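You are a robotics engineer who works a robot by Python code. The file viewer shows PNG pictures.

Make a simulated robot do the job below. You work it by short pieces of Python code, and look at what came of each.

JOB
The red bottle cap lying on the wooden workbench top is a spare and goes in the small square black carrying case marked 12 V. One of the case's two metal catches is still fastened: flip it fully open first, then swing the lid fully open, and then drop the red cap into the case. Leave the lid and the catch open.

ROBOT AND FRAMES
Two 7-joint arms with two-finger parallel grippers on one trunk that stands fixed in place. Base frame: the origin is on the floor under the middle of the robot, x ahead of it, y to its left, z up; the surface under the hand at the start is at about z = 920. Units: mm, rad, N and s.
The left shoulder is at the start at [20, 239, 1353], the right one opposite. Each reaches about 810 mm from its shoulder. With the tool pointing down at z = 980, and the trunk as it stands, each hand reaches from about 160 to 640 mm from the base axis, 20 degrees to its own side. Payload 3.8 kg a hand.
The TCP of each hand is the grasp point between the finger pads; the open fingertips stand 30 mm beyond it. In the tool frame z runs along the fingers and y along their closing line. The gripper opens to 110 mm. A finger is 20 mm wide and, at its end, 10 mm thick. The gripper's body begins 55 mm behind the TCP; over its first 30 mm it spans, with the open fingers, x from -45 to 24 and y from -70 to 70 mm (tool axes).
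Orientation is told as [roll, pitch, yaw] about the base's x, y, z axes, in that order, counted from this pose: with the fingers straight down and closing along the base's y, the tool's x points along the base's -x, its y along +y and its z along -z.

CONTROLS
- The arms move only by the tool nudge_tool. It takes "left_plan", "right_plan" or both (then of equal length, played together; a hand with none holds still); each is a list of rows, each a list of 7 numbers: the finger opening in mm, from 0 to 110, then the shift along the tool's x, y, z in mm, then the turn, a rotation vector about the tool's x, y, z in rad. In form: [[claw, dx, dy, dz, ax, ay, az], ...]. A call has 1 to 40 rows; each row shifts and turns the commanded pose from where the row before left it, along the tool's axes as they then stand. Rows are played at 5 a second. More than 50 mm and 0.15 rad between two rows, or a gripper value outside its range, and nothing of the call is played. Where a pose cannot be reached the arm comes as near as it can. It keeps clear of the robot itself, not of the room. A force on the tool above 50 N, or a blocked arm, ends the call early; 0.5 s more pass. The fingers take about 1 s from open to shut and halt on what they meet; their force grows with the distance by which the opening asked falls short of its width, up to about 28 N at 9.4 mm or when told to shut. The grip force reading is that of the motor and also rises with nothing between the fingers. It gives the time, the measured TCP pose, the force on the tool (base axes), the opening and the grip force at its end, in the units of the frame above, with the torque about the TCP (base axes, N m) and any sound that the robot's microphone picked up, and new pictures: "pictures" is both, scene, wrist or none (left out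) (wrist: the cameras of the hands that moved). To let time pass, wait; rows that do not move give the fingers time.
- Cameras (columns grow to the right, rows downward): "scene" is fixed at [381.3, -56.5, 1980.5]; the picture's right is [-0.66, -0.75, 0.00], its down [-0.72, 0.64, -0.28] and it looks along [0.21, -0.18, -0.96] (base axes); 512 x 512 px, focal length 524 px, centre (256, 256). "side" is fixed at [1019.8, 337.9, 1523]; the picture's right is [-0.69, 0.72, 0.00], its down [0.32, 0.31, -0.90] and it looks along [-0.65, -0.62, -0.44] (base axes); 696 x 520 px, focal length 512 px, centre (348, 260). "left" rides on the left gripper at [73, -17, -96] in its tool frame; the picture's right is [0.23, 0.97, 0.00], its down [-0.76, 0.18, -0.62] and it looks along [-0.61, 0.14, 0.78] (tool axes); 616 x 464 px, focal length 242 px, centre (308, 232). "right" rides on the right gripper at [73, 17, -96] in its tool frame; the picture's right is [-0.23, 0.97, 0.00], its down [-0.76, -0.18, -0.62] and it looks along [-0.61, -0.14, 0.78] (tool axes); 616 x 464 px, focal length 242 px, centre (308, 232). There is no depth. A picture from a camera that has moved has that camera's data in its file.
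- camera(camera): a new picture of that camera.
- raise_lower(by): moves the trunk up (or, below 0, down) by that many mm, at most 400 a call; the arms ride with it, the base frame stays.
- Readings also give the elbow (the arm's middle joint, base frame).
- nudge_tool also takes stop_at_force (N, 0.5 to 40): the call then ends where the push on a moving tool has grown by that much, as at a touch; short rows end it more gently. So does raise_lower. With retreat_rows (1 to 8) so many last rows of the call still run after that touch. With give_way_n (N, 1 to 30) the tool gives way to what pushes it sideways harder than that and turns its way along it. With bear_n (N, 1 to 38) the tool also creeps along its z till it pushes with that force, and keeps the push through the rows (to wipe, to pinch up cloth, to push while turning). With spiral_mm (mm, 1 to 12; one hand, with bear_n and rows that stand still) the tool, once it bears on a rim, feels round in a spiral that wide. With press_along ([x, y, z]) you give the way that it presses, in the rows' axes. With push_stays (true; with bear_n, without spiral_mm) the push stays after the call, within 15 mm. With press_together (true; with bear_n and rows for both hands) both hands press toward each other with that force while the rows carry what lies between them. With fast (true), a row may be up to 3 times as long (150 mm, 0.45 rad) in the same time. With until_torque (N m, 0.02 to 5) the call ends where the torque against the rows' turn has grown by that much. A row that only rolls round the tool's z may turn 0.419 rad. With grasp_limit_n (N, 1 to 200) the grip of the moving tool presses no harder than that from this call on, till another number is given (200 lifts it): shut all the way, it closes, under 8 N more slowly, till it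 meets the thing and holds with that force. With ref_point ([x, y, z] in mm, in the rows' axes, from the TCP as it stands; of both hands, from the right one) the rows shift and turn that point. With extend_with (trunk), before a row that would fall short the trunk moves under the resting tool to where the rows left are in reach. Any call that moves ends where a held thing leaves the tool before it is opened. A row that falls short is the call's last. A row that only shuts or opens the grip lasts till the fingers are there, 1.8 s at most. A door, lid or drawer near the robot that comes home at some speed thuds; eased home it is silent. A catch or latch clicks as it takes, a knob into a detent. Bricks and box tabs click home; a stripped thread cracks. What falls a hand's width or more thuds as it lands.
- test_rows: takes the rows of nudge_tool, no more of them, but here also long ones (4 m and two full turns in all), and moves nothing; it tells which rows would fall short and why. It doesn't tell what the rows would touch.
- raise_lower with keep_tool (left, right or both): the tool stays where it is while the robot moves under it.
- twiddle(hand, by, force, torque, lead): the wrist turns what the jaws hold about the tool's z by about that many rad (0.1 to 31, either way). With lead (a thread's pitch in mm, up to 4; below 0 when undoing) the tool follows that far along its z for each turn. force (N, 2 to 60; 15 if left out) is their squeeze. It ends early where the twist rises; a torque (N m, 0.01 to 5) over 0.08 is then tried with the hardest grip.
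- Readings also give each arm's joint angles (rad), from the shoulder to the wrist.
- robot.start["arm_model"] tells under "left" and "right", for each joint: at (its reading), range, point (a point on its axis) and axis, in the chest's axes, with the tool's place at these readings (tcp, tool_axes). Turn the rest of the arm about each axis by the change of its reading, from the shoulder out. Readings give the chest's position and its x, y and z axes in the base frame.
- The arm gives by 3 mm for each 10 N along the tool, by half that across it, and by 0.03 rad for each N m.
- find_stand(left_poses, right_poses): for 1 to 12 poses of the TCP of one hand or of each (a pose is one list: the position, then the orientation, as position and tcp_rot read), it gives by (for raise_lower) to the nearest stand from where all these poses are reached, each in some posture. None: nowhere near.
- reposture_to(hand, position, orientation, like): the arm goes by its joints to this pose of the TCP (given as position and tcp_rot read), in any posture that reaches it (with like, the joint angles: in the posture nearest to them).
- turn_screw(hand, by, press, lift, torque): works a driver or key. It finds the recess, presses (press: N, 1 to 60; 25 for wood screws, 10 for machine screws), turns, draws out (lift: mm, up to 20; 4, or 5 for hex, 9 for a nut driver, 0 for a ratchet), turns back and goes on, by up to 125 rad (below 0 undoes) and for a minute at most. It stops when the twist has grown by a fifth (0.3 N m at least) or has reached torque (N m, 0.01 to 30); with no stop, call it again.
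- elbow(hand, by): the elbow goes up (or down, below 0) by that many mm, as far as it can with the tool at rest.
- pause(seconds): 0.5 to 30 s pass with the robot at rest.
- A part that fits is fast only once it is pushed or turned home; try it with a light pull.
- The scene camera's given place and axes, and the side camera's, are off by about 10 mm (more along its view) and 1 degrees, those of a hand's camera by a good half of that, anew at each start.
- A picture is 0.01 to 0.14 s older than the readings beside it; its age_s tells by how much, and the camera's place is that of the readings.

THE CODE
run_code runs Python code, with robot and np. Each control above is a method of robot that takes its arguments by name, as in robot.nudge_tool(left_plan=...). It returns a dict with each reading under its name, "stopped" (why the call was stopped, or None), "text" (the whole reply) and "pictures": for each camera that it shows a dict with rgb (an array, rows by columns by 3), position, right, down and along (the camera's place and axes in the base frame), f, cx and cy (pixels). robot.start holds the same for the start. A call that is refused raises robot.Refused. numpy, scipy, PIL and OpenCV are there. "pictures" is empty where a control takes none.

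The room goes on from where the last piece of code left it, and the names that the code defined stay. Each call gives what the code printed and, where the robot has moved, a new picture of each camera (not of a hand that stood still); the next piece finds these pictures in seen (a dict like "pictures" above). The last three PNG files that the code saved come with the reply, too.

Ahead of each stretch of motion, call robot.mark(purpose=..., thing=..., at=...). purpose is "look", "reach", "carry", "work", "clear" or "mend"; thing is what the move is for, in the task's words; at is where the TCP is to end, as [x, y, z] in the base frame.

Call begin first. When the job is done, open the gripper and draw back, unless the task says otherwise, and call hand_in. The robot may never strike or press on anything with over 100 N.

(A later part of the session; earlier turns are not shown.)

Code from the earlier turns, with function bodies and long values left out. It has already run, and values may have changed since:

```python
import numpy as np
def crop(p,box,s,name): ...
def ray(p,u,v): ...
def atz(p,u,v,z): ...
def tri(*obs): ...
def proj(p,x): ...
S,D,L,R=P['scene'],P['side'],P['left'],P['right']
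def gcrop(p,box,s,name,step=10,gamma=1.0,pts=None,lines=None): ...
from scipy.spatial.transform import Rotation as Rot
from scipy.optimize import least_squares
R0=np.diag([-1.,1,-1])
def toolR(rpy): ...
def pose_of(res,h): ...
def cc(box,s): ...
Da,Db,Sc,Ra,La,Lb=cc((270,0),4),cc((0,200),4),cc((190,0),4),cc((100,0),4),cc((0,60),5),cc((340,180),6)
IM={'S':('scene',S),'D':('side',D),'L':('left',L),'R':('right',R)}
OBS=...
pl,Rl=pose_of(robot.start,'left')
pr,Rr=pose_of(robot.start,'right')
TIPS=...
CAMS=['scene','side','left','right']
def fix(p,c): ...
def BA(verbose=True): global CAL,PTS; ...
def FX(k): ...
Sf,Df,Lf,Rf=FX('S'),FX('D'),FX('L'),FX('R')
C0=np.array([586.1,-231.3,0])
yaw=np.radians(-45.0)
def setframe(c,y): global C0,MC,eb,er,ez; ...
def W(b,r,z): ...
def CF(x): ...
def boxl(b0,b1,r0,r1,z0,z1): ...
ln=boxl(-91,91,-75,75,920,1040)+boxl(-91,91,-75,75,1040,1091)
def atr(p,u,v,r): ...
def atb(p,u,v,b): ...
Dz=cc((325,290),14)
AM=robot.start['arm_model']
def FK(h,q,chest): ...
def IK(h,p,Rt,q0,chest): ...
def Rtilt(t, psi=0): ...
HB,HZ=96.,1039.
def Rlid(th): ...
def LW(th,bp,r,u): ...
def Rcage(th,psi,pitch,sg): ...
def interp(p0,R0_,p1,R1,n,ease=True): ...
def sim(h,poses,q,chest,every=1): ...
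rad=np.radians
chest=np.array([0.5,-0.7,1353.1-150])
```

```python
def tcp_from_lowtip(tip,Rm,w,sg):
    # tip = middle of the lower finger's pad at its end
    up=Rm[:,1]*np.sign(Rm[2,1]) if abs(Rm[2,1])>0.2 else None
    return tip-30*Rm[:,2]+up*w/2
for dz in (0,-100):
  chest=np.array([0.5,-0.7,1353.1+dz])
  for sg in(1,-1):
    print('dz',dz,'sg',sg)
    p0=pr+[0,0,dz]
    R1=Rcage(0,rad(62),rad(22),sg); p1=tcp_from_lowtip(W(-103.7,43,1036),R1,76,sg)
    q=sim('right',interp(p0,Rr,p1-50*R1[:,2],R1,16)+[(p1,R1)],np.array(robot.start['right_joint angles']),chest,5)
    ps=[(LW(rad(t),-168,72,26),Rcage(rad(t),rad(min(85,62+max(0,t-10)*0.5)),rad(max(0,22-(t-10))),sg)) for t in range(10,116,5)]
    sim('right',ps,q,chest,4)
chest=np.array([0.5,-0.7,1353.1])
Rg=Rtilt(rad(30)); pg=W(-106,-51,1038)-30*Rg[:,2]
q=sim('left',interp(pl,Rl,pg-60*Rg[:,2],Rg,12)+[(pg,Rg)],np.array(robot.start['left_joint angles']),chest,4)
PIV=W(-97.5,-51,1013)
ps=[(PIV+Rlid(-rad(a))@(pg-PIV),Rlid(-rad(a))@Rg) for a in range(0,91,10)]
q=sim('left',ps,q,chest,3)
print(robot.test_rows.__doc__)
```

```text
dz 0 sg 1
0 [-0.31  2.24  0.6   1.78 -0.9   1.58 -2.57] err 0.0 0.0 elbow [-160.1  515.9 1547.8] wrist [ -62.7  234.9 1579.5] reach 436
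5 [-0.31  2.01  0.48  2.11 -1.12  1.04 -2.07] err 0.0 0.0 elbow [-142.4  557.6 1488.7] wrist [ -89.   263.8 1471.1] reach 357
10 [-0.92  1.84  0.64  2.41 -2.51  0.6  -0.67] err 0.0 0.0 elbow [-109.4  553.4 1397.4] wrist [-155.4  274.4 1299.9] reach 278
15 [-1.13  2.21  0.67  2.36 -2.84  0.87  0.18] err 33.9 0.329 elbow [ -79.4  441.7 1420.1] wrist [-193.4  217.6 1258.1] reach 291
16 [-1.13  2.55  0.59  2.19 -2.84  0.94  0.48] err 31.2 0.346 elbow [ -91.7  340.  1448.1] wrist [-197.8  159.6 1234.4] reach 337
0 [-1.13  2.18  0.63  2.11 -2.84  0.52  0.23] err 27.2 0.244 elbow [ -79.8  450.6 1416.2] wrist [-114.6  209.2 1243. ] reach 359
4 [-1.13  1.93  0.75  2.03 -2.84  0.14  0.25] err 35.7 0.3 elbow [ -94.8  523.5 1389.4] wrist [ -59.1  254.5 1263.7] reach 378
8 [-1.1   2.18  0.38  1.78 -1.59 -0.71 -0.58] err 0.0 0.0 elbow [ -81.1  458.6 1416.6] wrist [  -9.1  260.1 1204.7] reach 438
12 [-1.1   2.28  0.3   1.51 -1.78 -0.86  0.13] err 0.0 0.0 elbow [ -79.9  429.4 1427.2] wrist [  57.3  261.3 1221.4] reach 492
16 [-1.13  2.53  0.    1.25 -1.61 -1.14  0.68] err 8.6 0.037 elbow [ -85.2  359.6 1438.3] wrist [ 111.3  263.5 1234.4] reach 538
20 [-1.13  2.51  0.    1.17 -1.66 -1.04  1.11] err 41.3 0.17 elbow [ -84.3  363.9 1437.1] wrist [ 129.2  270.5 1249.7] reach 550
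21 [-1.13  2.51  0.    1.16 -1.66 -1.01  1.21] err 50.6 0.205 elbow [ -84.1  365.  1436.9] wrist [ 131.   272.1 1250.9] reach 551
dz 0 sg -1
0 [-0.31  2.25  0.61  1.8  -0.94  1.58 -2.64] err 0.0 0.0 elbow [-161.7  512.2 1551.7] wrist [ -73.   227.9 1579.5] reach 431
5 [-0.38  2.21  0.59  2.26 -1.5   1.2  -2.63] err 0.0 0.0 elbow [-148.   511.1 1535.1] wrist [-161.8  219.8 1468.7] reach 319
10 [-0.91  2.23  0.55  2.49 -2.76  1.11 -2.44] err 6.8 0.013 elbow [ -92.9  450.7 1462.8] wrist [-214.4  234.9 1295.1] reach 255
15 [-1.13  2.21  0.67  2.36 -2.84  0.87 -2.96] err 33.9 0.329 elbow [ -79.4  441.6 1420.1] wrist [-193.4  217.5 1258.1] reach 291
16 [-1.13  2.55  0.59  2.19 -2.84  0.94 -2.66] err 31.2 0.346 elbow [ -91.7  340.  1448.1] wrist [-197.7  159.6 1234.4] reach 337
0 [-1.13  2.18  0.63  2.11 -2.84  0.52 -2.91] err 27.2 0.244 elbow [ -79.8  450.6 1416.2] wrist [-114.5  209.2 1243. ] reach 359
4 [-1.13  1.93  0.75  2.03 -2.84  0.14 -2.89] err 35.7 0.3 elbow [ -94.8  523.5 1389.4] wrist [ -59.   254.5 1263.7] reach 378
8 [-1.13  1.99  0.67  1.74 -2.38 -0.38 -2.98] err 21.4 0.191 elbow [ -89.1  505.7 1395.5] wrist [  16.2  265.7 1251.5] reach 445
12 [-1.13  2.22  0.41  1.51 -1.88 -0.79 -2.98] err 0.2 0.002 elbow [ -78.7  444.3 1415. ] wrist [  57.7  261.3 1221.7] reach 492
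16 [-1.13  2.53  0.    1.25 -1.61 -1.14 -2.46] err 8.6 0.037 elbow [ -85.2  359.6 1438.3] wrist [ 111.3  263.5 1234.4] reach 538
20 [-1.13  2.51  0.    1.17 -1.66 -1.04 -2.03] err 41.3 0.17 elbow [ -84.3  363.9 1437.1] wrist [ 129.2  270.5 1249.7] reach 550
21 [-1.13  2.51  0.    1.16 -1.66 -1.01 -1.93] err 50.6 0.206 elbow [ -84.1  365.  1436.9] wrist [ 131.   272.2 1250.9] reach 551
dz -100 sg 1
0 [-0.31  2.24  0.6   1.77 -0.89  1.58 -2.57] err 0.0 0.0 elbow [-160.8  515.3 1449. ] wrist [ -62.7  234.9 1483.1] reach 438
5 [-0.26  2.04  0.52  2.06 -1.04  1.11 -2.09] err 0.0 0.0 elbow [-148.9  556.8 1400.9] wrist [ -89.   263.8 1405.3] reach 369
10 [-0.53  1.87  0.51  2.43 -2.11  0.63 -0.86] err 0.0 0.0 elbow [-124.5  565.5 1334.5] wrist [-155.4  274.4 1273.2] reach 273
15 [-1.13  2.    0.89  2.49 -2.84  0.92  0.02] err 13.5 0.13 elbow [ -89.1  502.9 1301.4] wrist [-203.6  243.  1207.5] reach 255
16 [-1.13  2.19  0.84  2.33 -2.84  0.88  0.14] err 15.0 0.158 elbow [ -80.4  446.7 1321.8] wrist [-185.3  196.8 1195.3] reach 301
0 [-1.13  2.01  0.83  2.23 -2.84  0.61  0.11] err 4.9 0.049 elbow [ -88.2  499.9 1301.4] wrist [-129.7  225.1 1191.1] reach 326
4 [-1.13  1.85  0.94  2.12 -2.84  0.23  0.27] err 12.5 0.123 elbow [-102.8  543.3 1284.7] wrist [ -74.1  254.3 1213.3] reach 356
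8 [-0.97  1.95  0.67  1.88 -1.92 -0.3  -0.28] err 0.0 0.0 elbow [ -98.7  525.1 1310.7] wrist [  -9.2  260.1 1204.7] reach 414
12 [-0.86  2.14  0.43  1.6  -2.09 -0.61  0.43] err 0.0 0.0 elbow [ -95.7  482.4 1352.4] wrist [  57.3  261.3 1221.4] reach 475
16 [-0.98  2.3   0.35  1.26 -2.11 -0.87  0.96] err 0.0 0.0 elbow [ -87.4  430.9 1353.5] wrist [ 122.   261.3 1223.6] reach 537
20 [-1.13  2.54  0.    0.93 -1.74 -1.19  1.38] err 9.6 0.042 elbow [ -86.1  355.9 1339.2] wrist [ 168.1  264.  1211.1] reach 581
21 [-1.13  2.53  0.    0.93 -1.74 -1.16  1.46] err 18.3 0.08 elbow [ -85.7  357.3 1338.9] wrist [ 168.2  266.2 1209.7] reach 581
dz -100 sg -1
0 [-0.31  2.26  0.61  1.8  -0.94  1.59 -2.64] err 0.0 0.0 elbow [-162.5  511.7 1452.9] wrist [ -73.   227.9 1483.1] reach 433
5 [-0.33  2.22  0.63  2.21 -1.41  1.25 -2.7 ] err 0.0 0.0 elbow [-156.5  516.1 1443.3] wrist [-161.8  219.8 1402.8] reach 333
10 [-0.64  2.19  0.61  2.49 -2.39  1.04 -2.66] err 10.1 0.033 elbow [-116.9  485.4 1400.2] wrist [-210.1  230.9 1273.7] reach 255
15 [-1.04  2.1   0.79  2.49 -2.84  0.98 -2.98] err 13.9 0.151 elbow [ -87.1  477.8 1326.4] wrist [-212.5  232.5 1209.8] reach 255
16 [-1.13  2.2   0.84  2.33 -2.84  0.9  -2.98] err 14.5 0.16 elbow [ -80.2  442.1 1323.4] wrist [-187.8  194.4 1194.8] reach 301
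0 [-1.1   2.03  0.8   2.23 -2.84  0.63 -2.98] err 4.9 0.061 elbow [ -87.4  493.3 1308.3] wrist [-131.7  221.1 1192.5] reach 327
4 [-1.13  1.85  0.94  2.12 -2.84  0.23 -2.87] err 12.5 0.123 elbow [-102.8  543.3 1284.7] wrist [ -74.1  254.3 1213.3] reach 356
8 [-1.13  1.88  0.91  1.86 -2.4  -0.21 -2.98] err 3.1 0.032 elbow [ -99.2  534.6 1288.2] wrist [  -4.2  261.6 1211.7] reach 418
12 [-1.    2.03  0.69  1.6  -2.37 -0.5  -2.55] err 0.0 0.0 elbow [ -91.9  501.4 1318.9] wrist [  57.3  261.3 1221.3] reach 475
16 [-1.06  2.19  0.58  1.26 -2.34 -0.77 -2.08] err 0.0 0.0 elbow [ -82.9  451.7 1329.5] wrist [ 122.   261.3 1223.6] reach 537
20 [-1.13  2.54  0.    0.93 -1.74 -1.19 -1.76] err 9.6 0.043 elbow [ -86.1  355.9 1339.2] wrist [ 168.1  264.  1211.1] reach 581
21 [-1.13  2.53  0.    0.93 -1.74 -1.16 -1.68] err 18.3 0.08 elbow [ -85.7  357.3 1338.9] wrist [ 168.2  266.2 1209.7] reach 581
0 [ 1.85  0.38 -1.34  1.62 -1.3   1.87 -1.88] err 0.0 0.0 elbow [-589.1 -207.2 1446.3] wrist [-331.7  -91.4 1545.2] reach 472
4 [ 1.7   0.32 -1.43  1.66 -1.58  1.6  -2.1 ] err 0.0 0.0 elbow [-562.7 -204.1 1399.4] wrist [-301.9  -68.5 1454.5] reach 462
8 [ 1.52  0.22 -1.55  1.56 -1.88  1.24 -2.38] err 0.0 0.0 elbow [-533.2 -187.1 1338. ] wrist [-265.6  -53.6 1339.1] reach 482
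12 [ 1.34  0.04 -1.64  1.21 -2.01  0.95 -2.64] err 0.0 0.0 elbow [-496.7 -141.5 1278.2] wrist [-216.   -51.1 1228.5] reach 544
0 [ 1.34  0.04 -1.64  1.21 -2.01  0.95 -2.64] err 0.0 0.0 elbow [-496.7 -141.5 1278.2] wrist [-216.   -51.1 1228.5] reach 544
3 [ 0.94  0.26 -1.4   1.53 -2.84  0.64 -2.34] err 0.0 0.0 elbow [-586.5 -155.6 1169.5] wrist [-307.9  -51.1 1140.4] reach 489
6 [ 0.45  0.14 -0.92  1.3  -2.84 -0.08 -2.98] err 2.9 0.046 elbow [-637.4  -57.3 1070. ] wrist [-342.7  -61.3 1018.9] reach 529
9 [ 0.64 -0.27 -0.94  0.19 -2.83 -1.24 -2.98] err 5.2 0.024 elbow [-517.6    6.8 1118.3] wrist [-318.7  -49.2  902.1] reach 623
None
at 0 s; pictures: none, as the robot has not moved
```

```python
print('cabinet',[CF(atz(Sf,u,v,z)) for u,v,z in[(489,417,0),(489,417,100),(511,418,100),(485,268,100),(511,253,100)]])
print([CF(atz(Df,u,v,100)) for u,v in[(393,408),(346,410)]])
print([CF(atz(Rf,u,v,z)) for u,v,z in[(168,42,100),(0,44,100),(176,0,100)]])
print('cooler',[CF(atz(Sf,u,v,924)) for u,v in[(112,268),(122,250),(128,180),(0,265)]])
print('cooler top',tri((Sf,84,243),(Df,283,393)),tri((Sf,100,114),(Df,58,396)))
print(CF(tri((Sf,84,243),(Df,283,393))[0]),CF(tri((Sf,100,114),(Df,58,396))[0]))
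print('edge',[CF(atz(Sf,u,v,924)) for u,v in[(100,301),(200,305),(300,310)]])
def rpath(sg):
    R1=Rcage(0,rad(62),rad(22),sg); p1=tcp_from_lowtip(W(-103.7,43,1036),R1,76,sg)
    return [(p1-50*R1[:,2],R1),(p1,R1)]+[(LW(rad(t),-168,72,26),Rcage(rad(t),rad(min(85,62+max(0,t-10)*0.5)),rad(max(0,22-(t-10))),sg)) for t in range(10,116,5)]
rng=np.random.default_rng(0)
lo,hi=np.array(AM['right']['range']).T
chest=np.array([0.5,-0.7,1353.1])
for sg in(1,-1):
    ps=rpath(sg); sols=[]
    for k in range(60):
        q=lo+(hi-lo)*rng.random(7)
        for _ in range(3): q,e,ea=IK('right',*ps[0],q,chest)
        if e<0.5 and ea<0.01:
            q0=q.copy(); worst=0; mz=1e9; marg=9
            for p,Rm in ps[:-1]:
                q,e,ea=IK('right',p,Rm,q,chest); worst=max(worst,e+200*ea); marg=min(marg,np.min(np.minimum(q-lo,hi-q)))
            sols.append((round(worst,1),round(marg,2),q0.round(2).tolist(),CF(FK('right',q0,chest)[2][3]).tolist(),q.round(2).tolist(),CF(FK('right',q,chest)[2][3]).tolist()))
    sols.sort(key=lambda s:(s[0],-s[1]))
    print('sg',sg)
    for s in sols[:12]: print(s)
```

```text
cabinet [array([-296.2,  840.6,    0. ]), array([-295. ,  798.7,  100. ]), array([-294.5,  873.5,  100. ]), array([232.4, 818.7, 100. ]), array([294.7, 918.6, 100. ])]
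[array([-294.5,  831.6,  100. ]), array([-109.7,  825.4,  100. ])]
[array([215.9, 796.7, 100. ]), array([ 631.5, 1436.4,  100. ]), array([ 55.1, 800.9, 100. ])]
cooler [array([ -27.1, -309.5,  924. ]), array([  12.7, -293.2,  924. ]), array([ 171.4, -298.8,  924. ]), array([ -32.1, -544.3,  924. ])]
cooler top (array([7.6510e+02, 3.0000e-01, 1.1576e+03]), [4.3, 4.3]) (array([ 931.1, -161.7, 1162.3]), [1.4, 1.4])
[ -37.2 -290.3 1157.6] [ 194.7 -293.2 1162.3]
edge [array([ -97.6, -325.6,  924. ]), array([ -95.7, -120.2,  924. ]), array([-96. ,  83.9, 924. ])]
sg 1
(np.float64(0.0), np.float64(0.18), [-0.17, 0.34, -0.11, 2.34, 0.28, -0.91, 1.65], [-334.7, 495.4, 1047.7], [0.99, 0.52, 0.07, 0.53, 1.69, -1.3, 1.97], [-102.9, 344.8, 1225.6])
(np.float64(0.0), np.float64(0.17), [-0.15, -0.21, 0.18, 2.34, 0.43, -1.13, 0.99], [-451.2, 373.5, 1036.0], [1.06, 0.37, 0.67, 0.53, 1.07, -1.47, 1.94], [-110.1, 312.2, 1229.0])
(np.float64(0.0), np.float64(0.07), [-0.18, 0.04, 0.05, 2.34, -2.75, 1.02, -1.87], [-404.2, 434.3, 1030.8], [1.02, 0.43, 0.42, 0.53, -1.81, 1.4, -1.18], [-107.7, 325.8, 1225.1])
(np.float64(0.0), np.float64(0.03), [-0.18, 0.22, -0.04, 2.34, -2.81, 0.95, -1.66], [-364.6, 472.3, 1037.6], [1.0, 0.48, 0.22, 0.53, -1.6, 1.34, -1.17], [-105.1, 336.7, 1224.6])
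(np.float64(0.0), np.float64(0.03), [-0.18, 0.21, -0.04, 2.34, -2.8, 0.95, -1.67], [-366.4, 470.8, 1037.2], [1.0, 0.48, 0.23, 0.53, -1.61, 1.35, -1.17], [-105.2, 336.2, 1224.6])
(np.float64(0.0), np.float64(0.02), [-0.11, -0.38, 0.29, 2.34, -2.7, 1.21, -2.33], [-476.0, 328.8, 1049.5], [1.09, 0.34, 0.83, 0.53, -2.23, 1.51, -1.23], [-110.9, 304.5, 1233.3])
(np.float64(0.0), np.float64(0.02), [-0.17, 0.31, -0.1, 2.34, -2.84, 0.92, -1.54], [-342.5, 489.8, 1044.7], [1.0, 0.49, 0.19, 0.53, -1.57, 1.33, -1.17], [-104.7, 338.3, 1224.7])
(np.float64(0.0), np.float64(0.02), [-0.17, 0.31, -0.1, 2.34, -2.84, 0.92, -1.54], [-342.5, 489.8, 1044.7], [1.0, 0.49, 0.19, 0.53, -1.57, 1.33, -1.17], [-104.7, 338.3, 1224.7])
(np.float64(0.0), np.float64(0.02), [-0.11, -0.38, 0.28, 2.34, 0.44, -1.21, 0.81], [-476.0, 328.8, 1049.5], [1.09, 0.34, 0.83, 0.53, 0.91, -1.51, 1.91], [-111.0, 304.4, 1233.2])
(np.float64(0.0), np.float64(0.02), [-0.17, 0.31, -0.1, 2.34, -2.84, 0.92, -1.54], [-342.5, 489.8, 1044.7], [1.0, 0.49, 0.19, 0.53, -1.57, 1.33, -1.17], [-104.7, 338.3, 1224.7])
(np.float64(0.0), np.float64(0.02), [-0.17, 0.31, -0.1, 2.34, -2.84, 0.92, -1.54], [-342.5, 489.8, 1044.7], [1.0, 0.49, 0.19, 0.53, -1.57, 1.33, -1.17], [-104.7, 338.3, 1224.7])
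(np.float64(0.0), np.float64(0.02), [-0.11, -0.38, 0.28, 2.34, 0.44, -1.21, 0.81], [-476.0, 328.8, 1049.5], [1.09, 0.34, 0.83, 0.53, 0.91, -1.51, 1.91], [-111.0, 304.4, 1233.2])
sg -1
(np.float64(0.0), np.float64(0.18), [-0.15, -0.18, 0.16, 2.34, 0.43, -1.11, -2.12], [-445.7, 381.7, 1034.4], [1.05, 0.38, 0.64, 0.53, 1.11, -1.46, -1.2], [-109.9, 313.8, 1228.3])
(np.float64(0.0), np.float64(0.18), [-0.11, 0.59, -0.27, 2.34, 0.16, -0.85, -1.16], [-274.5, 529.1, 1078.7], [1.0, 0.6, -0.25, 0.53, 2.02, -1.21, -1.2], [-97.5, 359.7, 1231.8])
(np.float64(0.0), np.float64(0.16), [-0.14, -0.22, 0.19, 2.34, 0.43, -1.13, -2.16], [-453.0, 370.5, 1036.7], [1.06, 0.37, 0.68, 0.53, 1.06, -1.47, -1.21], [-110.2, 311.6, 1229.2])
(np.float64(0.0), np.float64(0.09), [-0.17, -0.05, 0.09, 2.34, -2.73, 1.05, 1.18], [-420.6, 415.4, 1030.6], [1.03, 0.41, 0.51, 0.53, -1.9, 1.42, 1.95], [-108.6, 321.2, 1226.1])
(np.float64(0.0), np.float64(0.08), [-0.17, -0.0, 0.07, 2.34, -2.74, 1.03, 1.23], [-411.6, 426.0, 1030.4], [1.02, 0.42, 0.46, 0.53, -1.85, 1.41, 1.96], [-108.1, 323.7, 1225.5])
(np.float64(0.0), np.float64(0.06), [-0.12, -0.33, 0.25, 2.34, -2.7, 1.18, 0.86], [-469.4, 341.8, 1044.8], [1.08, 0.35, 0.79, 0.53, -2.19, 1.5, 1.92], [-110.7, 306.5, 1232.1])
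(np.float64(0.0), np.float64(0.02), [-0.1, -0.38, 0.29, 2.34, -2.7, 1.21, 0.81], [-476.0, 328.8, 1049.5], [1.09, 0.34, 0.83, 0.53, -2.23, 1.51, 1.91], [-110.9, 304.5, 1233.4])
(np.float64(0.1), np.float64(0.18), [0.91, 1.15, -1.56, 2.34, -0.31, -0.92, 0.0], [-105.9, 517.1, 1256.5], [1.2, 0.77, -1.26, 0.53, -0.15, 1.07, 1.73], [-82.3, 381.4, 1269.7])
(np.float64(0.1), np.float64(0.18), [-0.09, 0.66, -0.32, 2.34, 0.11, -0.84, -1.05], [-255.5, 536.4, 1091.3], [1.01, 0.63, -0.34, 0.53, 2.11, -1.19, -1.21], [-95.9, 363.5, 1234.4])
(np.float64(0.1), np.float64(0.18), [0.07, 0.89, -0.56, 2.34, -0.04, -0.83, -0.68], [-195.9, 548.3, 1140.5], [1.4, 0.76, -1.96, 0.53, 0.49, 1.1, 1.56], [-76.6, 374.5, 1298.2])
(np.float64(0.1), np.float64(0.18), [0.75, 1.15, -1.38, 2.34, -0.28, -0.9, -0.09], [-115.4, 525.4, 1240.0], [1.24, 0.77, -1.42, 0.53, -0.0, 1.07, 1.69], [-80.5, 381.2, 1276.4])
(np.float64(0.1), np.float64(0.18), [1.17, 1.14, -1.86, 2.34, -0.35, -0.96, 0.14], [-92.9, 501.4, 1282.9], [1.12, 0.74, -0.96, 0.53, -0.43, 1.09, 1.8], [-86.0, 379.1, 1257.2])
at 0 s; pictures: none, as the robot has not moved
```

```python
ST={h:pose_of(robot.start,h) for h in('left','right')}
LAST=robot.start
def rows_of(h,poses,claws,base=None):
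    p,Rm=base if base is not None else ST[h]; rows=[]
    if np.isscalar(claws): claws=[claws]*len(poses)
    for (p1,R1),c in zip(poses,claws):
        rows.append([float(c),*map(float,Rm.T@(p1-p)),*map(float,Rot.from_matrix(Rm.T@R1).as_rotvec())]); p,Rm=p1,R1
    return rows
def upd(res,show=('left','right')):
    global LAST
    LAST=res
    for h in('left','right'):
        if h+'_position' in res: ST[h]=pose_of(res,h)
    print('t',res.get('clock'),'stopped',res['stopped'])
    for h in show:
        if h+'_position' in res:
            print(h,'tcp',CF(ST[h][0]),'z',(MC.T@ST[h][1][:,2]).round(3),'F(b,r,z)',(MC.T@np.array(res[h+'_wrist_force'])).round(1),'T',(MC.T@np.array(res[h+'_torque'])).round(2),'w',res[h+'_width'],'gf',res[h+'_gripper_force'],'q',np.round(res[h+'_joint angles'],2),'elbow',CF(res[h+'_elbow']))
    for l in res['text'].split('\n'):
        if any(k in l.lower() for k in('sound','heard','short','click','thud')): print(l)
    return res
Rg=Rtilt(rad(20)); tipg=W(-106.5,-51,1037); pg=tipg-30*Rg[:,2]
pre=pg-45*Rg[:,2]
ps=interp(*ST['left'],pre,Rg,13)
cl=np.linspace(105,44,13)
rows=rows_of('left',ps,cl)
chk=[(pg,Rg)]
pinch=tipg-8*Rg[:,2]
for a in range(10,91,10):
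    Rk=Rlid(-rad(min(a*0.62,40)))@Rg
    chk.append((PIV+Rlid(-rad(a))@(pinch-PIV)-22*Rk[:,2],Rk))
t=robot.test_rows(left_plan=rows_of('left',ps+chk,44)); print(t['text'])
print(np.abs(np.array(rows)[:,1:]).max(0))
```

```text
every row is in reach
[1.21845116e+01 1.30789684e+01 2.84008334e+01 1.36235633e-02
 3.27049299e-02 7.67213989e-02]
at 0 s; pictures: scene, side
```

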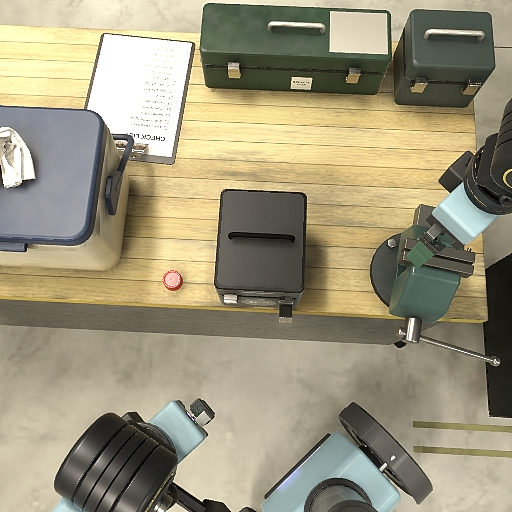

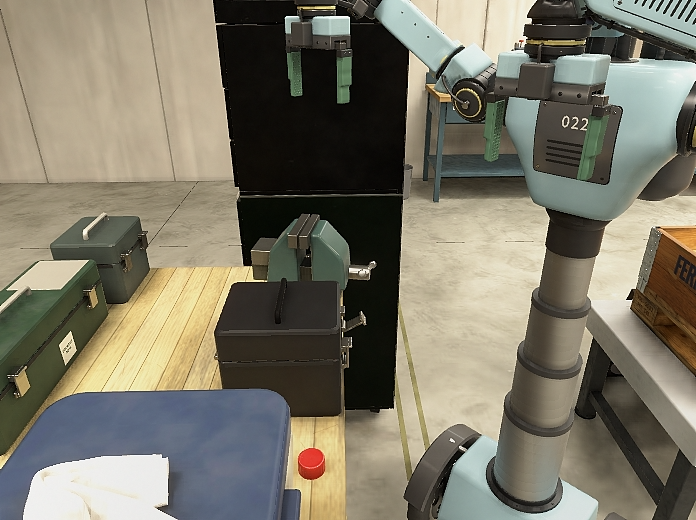

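```python
robot.mark(purpose='reach',thing='fastened metal catch',at=[float(v) for v in pg])
r1=upd(robot.nudge_tool(left_plan=rows,pictures='both'))
print(r1['text']); print('aim',CF(pre))
L1=r1['pictures']['left']; D1=robot.camera(camera='side')['pictures']['side']
L1=robot.camera(camera='left')['pictures']['left']
def catchl(rc,a):
    pv=W(-97.5,0,1013); T=lambda b,r,z: pv+Rlid(-a)@(W(b,r,z)-pv)
    o=[]
    for r in(rc-12,rc+12):
        o+=[(T(-94.4,r,1050),T(-111,r,1050)),(T(-106,r,1050),T(-106,r,1010))]
    for b,z in[(-94.4,1050),(-111,1050),(-106,1010)]: o.append((T(b,rc-12,z),T(b,rc+12,z)))
    return o
def fingl(h,w,pose=None):
    p,Rm=pose or ST[h]; o=[]
    for s in(-1,1):
        c=[p+Rm@np.array([x,s*w/2,z]) for x,z in[(10,-10),(10,30),(-10,30),(-10,-10)]]
        o+=list(zip(c[:-1],c[1:]))
    return o
ln=catchl(-51,0)+catchl(51,rad(60))+fingl('left',r1['left_width'])
gcrop(fix(L1,CAL['left']),(130,100,430,330),5,'a.png',20,0.7,lines=ln)
gcrop(fix(L1,CAL['left']),(130,100,430,330),5,'b.png',20,0.7)
gcrop(fix(D1,CAL['side']),(310,260,400,385),9,'c.png',10,0.7,lines=ln)
```

```text
t 3.0 stopped None
left tcp [-132.7  -50.6 1107.7] z [ 0.342 -0.001 -0.94 ] F(b,r,z) [0.3 0.3 1. ] T [ 0.04  0.03 -0.02] w 44.2 gf 0.0 q [ 1.49 -0.01 -1.67  1.16 -1.75  1.12 -2.7 ] elbow [-482.2 -137.9 1322.5]
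right tcp [ -61.   231.5 1400.4] z [-0.     0.001 -1.   ] F(b,r,z) [ 0.2 -0.2  0.9] T [-0.01 -0.02 -0.01] w 109.9 gf 0.0 q [-0.31  2.26  0.61  1.74 -0.89  1.64 -2.63] elbow [-165.2  513.6 1551.5]
clock: 3.0
left_position: [528.1, -101.7, 1107.7]
left_tcp_rot: [0.0, -0.349, -0.782]
left_wrist_force: [0.0, -0.4, 1.0]
left_torque: [0.01, -0.05, -0.02]
left_width: 44.2
left_gripper_force: 0.0
left_joint angles: [1.489, -0.014, -1.674, 1.157, -1.754, 1.124, -2.704]
left_elbow: [342.6, 207.2, 1322.5]
right_position: [379.3, -351.9, 1400.4]
right_tcp_rot: [-0.001, 0.001, -0.002]
right_wrist_force: [0.3, 0.0, 0.9]
right_torque: [0.01, 0.02, -0.01]
right_width: 109.9
right_gripper_force: 0.0
right_joint angles: [-0.309, 2.26, 0.607, 1.742, -0.894, 1.635, -2.628]
right_elbow: [106.1, -477.7, 1551.5]
left joints allow a turn about the tool's z of: [0.175, -6.109]
trunk travel left (down, up): [-450.0, 120.0]
chest position: [0.7, -0.9, 1352.9]
chest axes: [[1.0, 0.0, -0.0001], [0.0, 1.0, 0.0002], [0.0001, -0.0002, 1.0]]
aim [-132.2  -51.  1107.5]
at 3 s; pictures: scene, left, side, a.png, b.png, c.png
```

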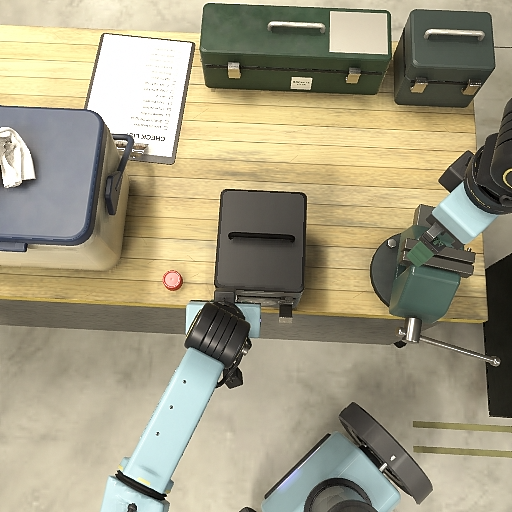

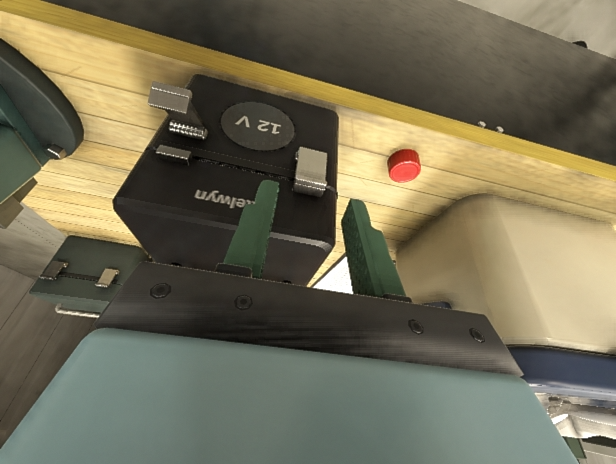

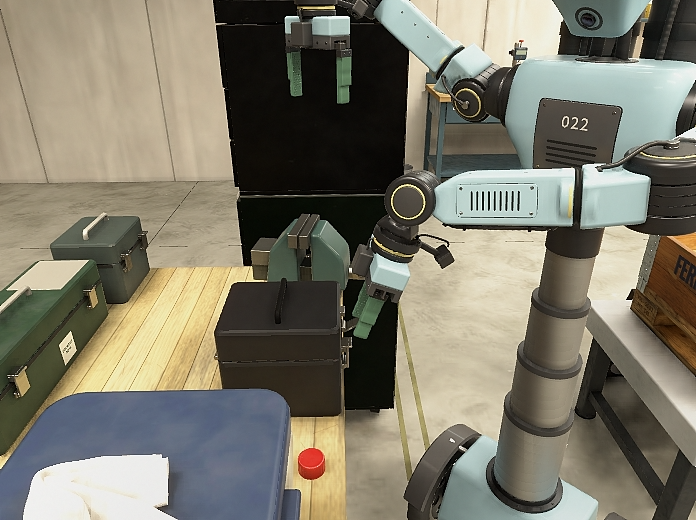

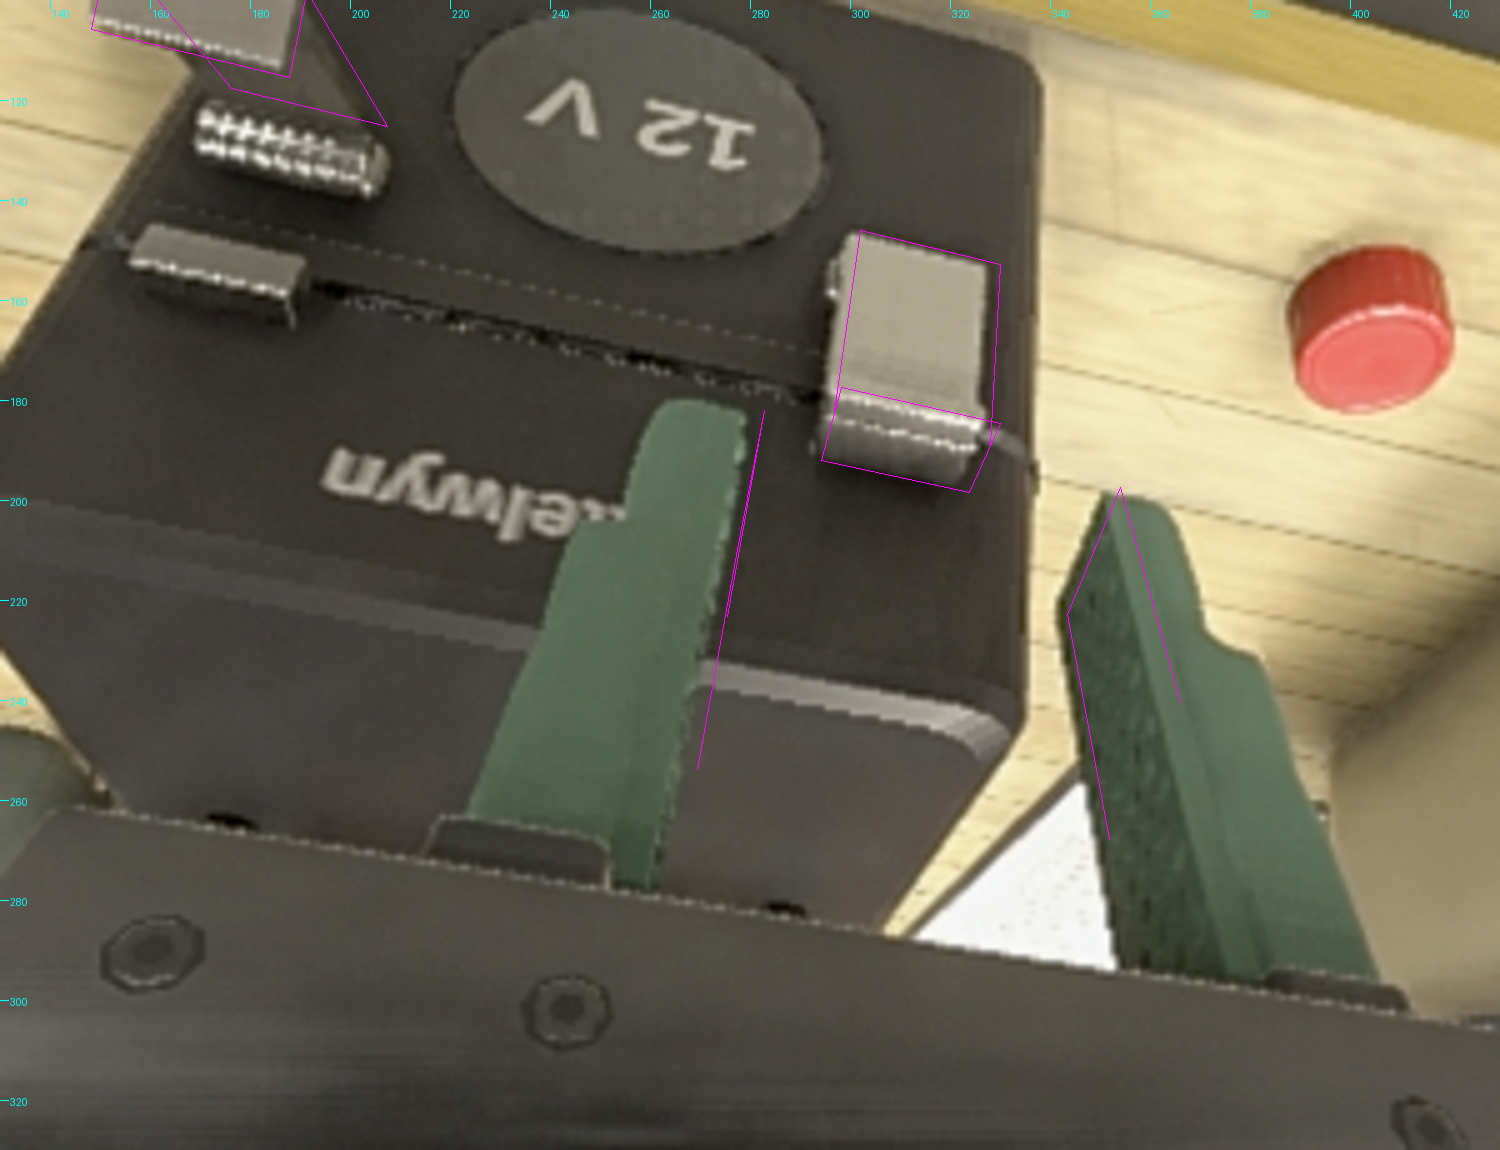

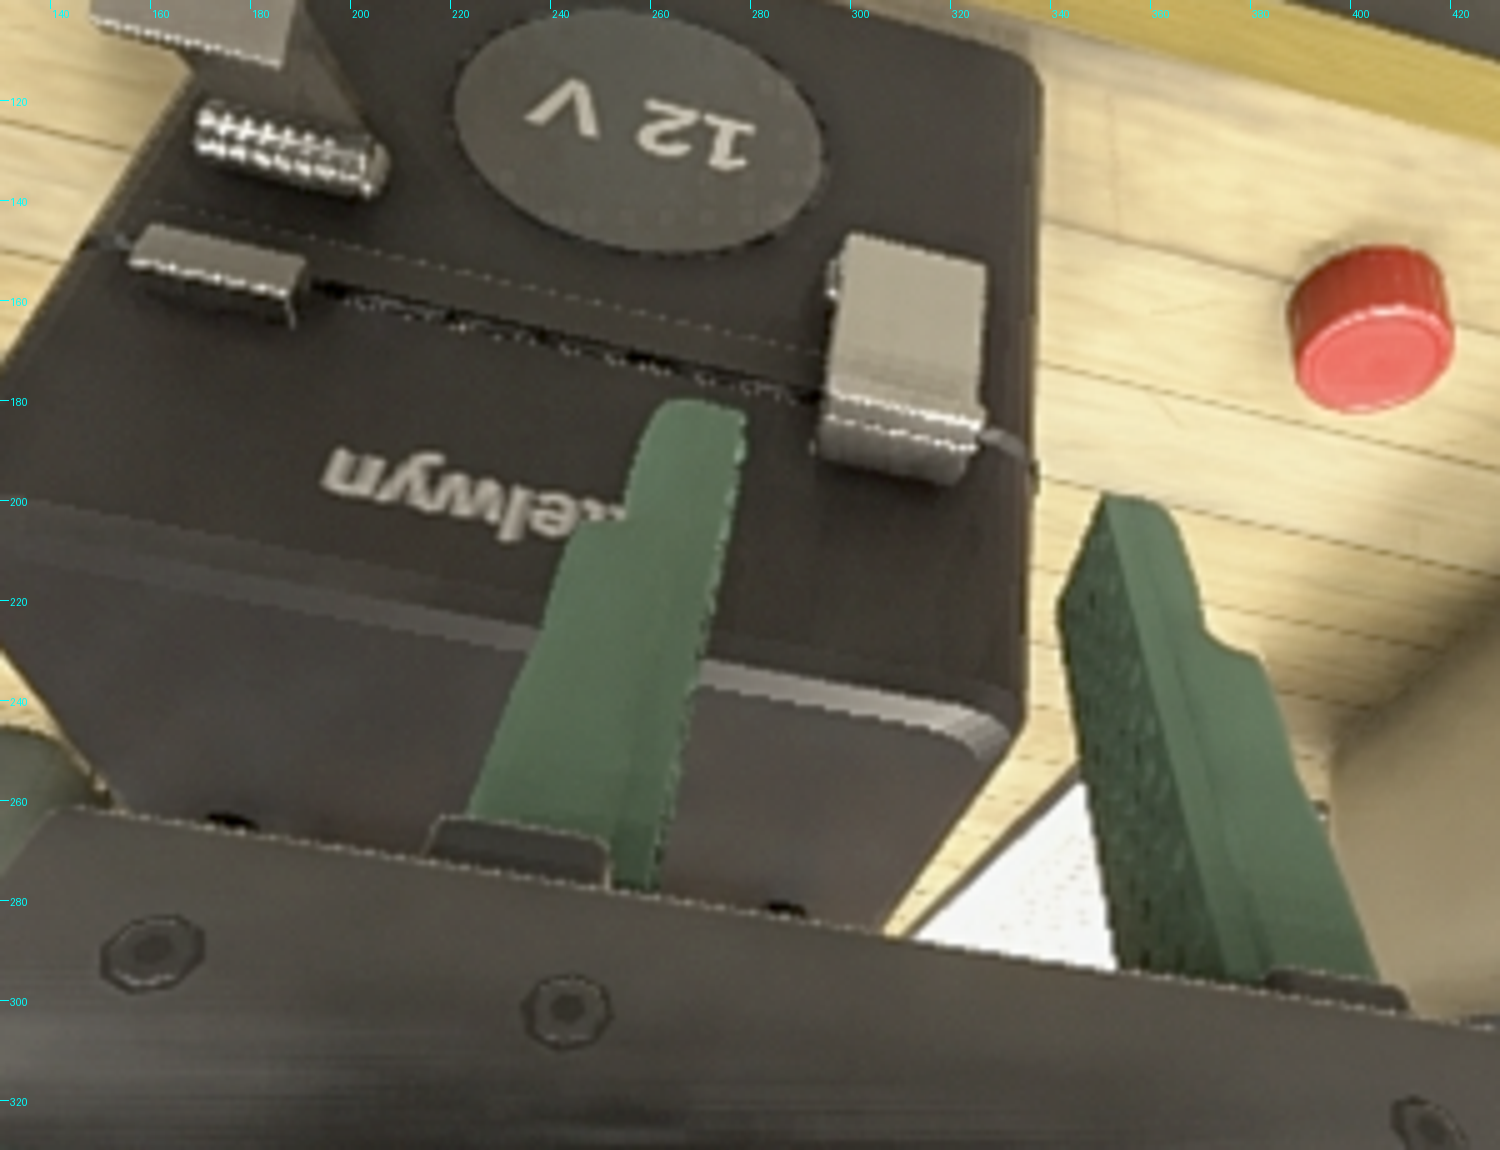

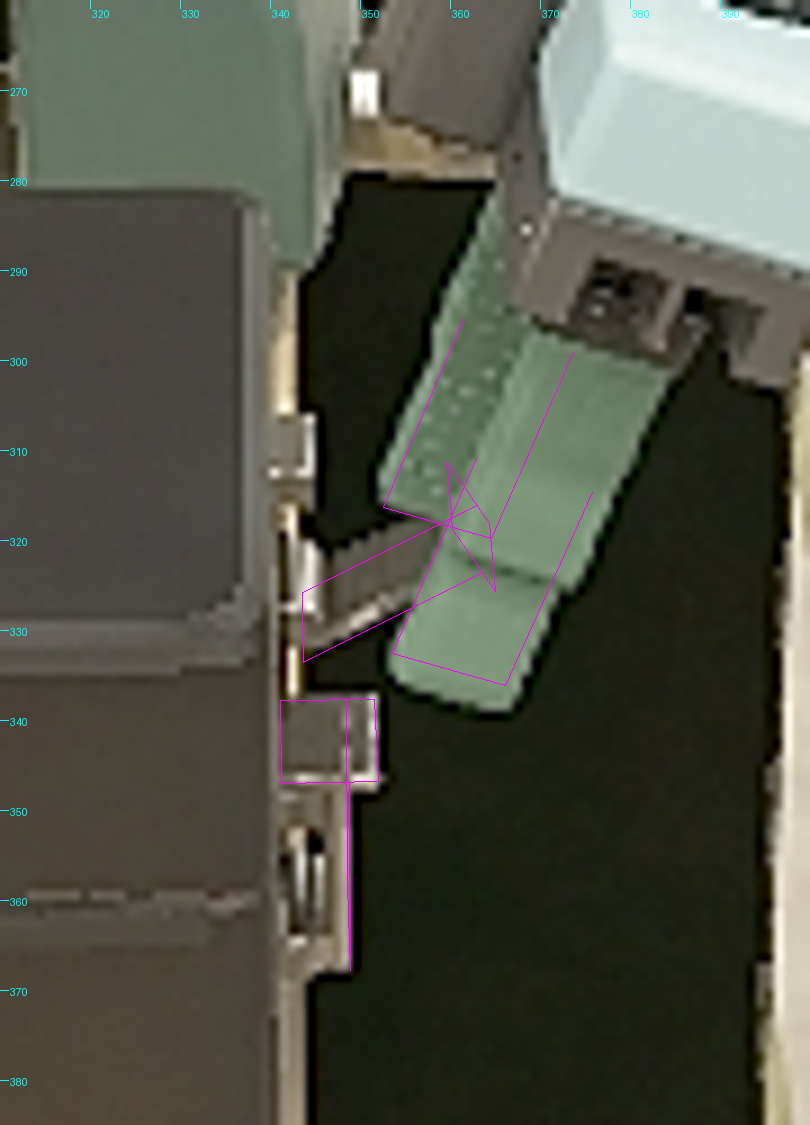

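```python
IM['L1']=('left',L1); IM['D1']=('side',D1)
Lc=cc((130,100),5); Dc=cc((310,260),9); L0=cc((110,70),10)
OBS['cap']['L1']=Lc(1372,360)
OBS['leverBR']={'L1':Lc(848,232),'L':L0(793,722)}
OBS['leverBL']={'L1':Lc(988,264),'L':L0(892,825),'D':Dz(337,1092)}
OBS['lipL']={'L1':Lc(984,412),'D':Dz(382,805)}
OBS['hookL_in']={'L1':Lc(958,487),'D':Dz(228,790),'L':L0(772,940)}
OBS['hookR_in']={'L1':Lc(815,456),'D':Dz(228,660),'L':L0(675,832)}
OBS['kTL']={'L1':Lc(295,294),'D':Dz(282,318)}
OBS['kTR']={'L1':Lc(128,262),'D':Dz(282,222),'L':L0(168,258)}
OBS['kBL']={'L1':Lc(306,258),'L':L0(314,375)}
OBS['kBR']={'L1':Lc(148,224),'L':L0(194,238)}
OBS['oHookL']={'L1':Lc(281,68),'L':L0(458,270)}
OBS['oHookR']={'L1':Lc(90,22),'L':L0(318,122)}
P1=ST['left']
TIPS+=[('L1',P1,1,22.1,Lc(1105,493)),('L1',P1,-1,22.1,Lc(1057,600)),('L1',P1,1,-22.1,Lc(746,405)),('D1',P1,-1,-22.1,Dc(380,500))]
BA()
for n in PTS: print(n,CF(PTS[n]))
gcrop(FX('L1'),(140,70,230,180),12,'a.png',10,0.6)
```

```text
ball D [-1.4  0.1]
shutT S [0.1 2.2]
hookR_in L [-1. -0.]
tip L 1 55 [-2.3 -0.8]
tip L -1 55 [-2.2  0.1]
tip D 1 -55 [ 0.5 -1.2]
tip L1 -1 22.1 [0.8 1.8]
tip L1 1 -22.1 [2.4 2. ]
tip D1 -1 -22.1 [1.2 0.7]
scene [-12.7   6.8  -2.5] [-0.67 -0.03  0.75]
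side [-1.3  1.5  3.3] [-0.25 -0.43  0.27]
left [-1.7 -1.3 -8.8] [-0.11 -0.01 -0.49]
right [2.6 1.1 1.4] [ 0.29  0.28 -0.39]
hw 9.391840325950572
lTL [ 839.1 -552.2  984.9]
lTR [ 806.9 -585.7  982.9]
lBR [ 806.8 -588.   935. ]
lBL [ 838.8 -553.6  938.4]
wFL [ 796.6 -614.5 1054.8]
wFR [ 712.4 -697.7 1056.1]
wBR [ 782.7 -767.5 1056.5]
wBL [ 867.2 -684.1 1056.2]
vBL [ 412.2 -421.8 1098.7]
vBR [ 313.  -490.9 1096.8]
vFR [ 290.9 -458.5 1098.3]
vFL [ 388.  -386.4 1098.8]
aBL [ 444.2 -513.2 1043.8]
aBR [ 388.2 -551.  1044.5]
ball [ 297.8 -322.  1001.3]
ball2 [ 121.6 -444.   913.8]
postR [ 547.2 -271.3 1091.9]
postL [ 624.5 -194.3 1091.3]
openT [ 455.7 -175.2 1026.1]
shutT [ 548.6 -124.1 1048.7]
cap [677.  -71.5 940.7]
leverBR [ 538.1 -129.9 1009.7]
leverBL [ 555.5 -113.  1008.6]
lipL [ 551.5 -109.7 1047.5]
hookL_in [ 563.2 -120.7 1049.2]
hookR_in [ 546.3 -136.9 1049.7]
kTL [ 486.3 -187.7 1045.9]
kTR [ 470.6 -203.9 1046.4]
kBL [ 487.  -191.9 1035.1]
kBR [ 470.7 -206.2 1036.6]
oHookL [ 465.8 -166.8 1035.4]
oHookR [ 449.9 -186.4 1032.2]
lTL [405.8  48.  984.9]
lTR [406.7  94.5 982.9]
lBR [408.3  96.1 935. ]
lBL [406.6  49.2 938.4]
wFL [ 419.8  122.1 1054.8]
wFR [ 419.   240.5 1056.1]
wBR [ 518.2  240.1 1056.5]
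wBL [ 518.9  121.4 1056.2]
vBL [  11.7  257.6 1098.7]
vBR [  -9.6  376.7 1096.8]
vFR [ -48.1  369.4 1098.3]
vFL [ -30.4  249.8 1098.8]
aBL [  99.   299.7 1043.8]
aBR [  86.1  366.1 1044.5]
ball [-139.8  268.  1001.3]
ball2 [-178.1  478.8  913.8]
postR [8.0000e-01 5.5700e+01 1.0919e+03]
postL [ 1.0000e+00 -5.3300e+01  1.0913e+03]
openT [-131.9   52.5 1026.1]
shutT [-102.3  -49.3 1048.7]
cap [ -48.7 -177.3  940.7]
leverBR [-105.6  -37.8 1009.7]
leverBL [-105.3  -62.1 1008.6]
lipL [-110.4  -61.5 1047.5]
hookL_in [ -94.3  -62.  1049.2]
hookR_in [ -94.9  -38.6 1049.7]
kTL [-101.4   39.7 1045.9]
kTR [-101.    62.3 1046.4]
kBL [ -98.    42.2 1035.1]
kBR [ -99.3   63.8 1036.6]
oHookL [-130.7   39.5 1035.4]
oHookR [-128.    64.6 1032.2]
at 3 s; pictures: a.png
```

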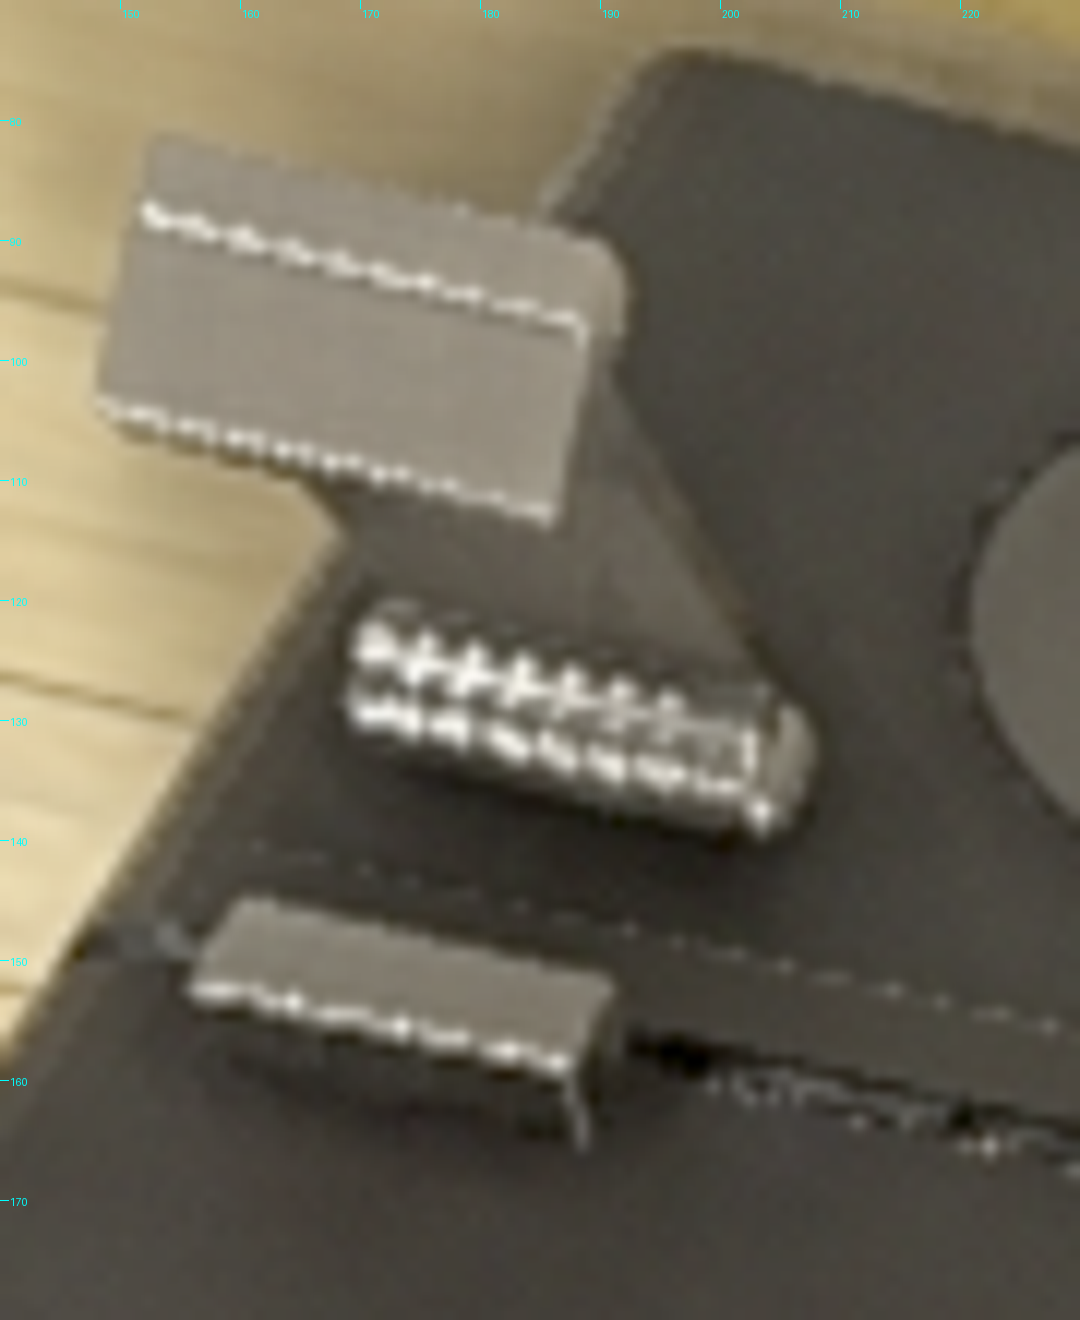

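```python
L1f=FX('L1'); Le=cc((140,70),12)
print('barrel end',atr(L1f,*Le(785,755),38.5),'keeper bottom',atb(L1f,*Le(612,985),-101.2),atb(L1f,*Le(235,900),-101.2),'keeper root',atb(L1f,*Le(585,1148),-92))
print('seam',atb(L1f,*Lc(560,335),-91),atb(L1f,*Lc(760,385),-91))
Rg=Rtilt(rad(20)); tipg=W(-108.5,-50.3,1034.5); pg=tipg-30*Rg[:,2]
ps=interp(*ST['left'],pg,Rg,5)
rows=rows_of('left',ps,[42,40,38,36,36])
r=upd(robot.nudge_tool(left_plan=rows),('left',))
if r['stopped'] is None:
    r=upd(robot.nudge_tool(left_plan=[[0,0,0,0,0,0,0]]*2,grasp_limit_n=14,pictures='wrist'),('left',))
L2=robot.camera(camera='left')['pictures']['left']; D2=robot.camera(camera='side')['pictures']['side']
ln=catchl(-50,0)+fingl('left',r['left_width'])
gcrop(fix(L2,CAL['left']),(220,120,400,280),6,'a.png',20,0.7)
gcrop(fix(D2,CAL['side']),(320,300,390,390),11,'c.png',10,0.7,lines=ln)
```

```text
barrel end [ -98.6   38.5 1012.2] keeper bottom [-101.2   40.6 1038.8] [-101.2   62.5 1038.7] keeper root [ -92.    42.2 1044. ]
seam [ -91.     4.8 1032.6] [ -91.   -28.1 1033.8]
t 4.6 stopped None
left tcp [-118.2  -49.4 1061.3] z [ 0.343  0.002 -0.939] F(b,r,z) [-0.8 -0.2 -0.8] T [-0.02  0.01 -0.01] w 36.1 gf 0.0 q [ 1.4  -0.09 -1.7   1.   -1.77  1.05 -2.79] elbow [-469.3 -115.  1294.1]
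t 5.8 stopped None
left tcp [-118.2  -49.5 1061.8] z [ 0.341  0.001 -0.94 ] F(b,r,z) [ 0.1 -0.1  0.5] T [ 0.   -0.01 -0.02] w 24.0 gf 15.0 q [ 1.41 -0.09 -1.7   1.   -1.77  1.06 -2.78] elbow [-469.3 -115.  1294.1]
at 6 s; pictures: scene, left, side, a.png, c.png
```

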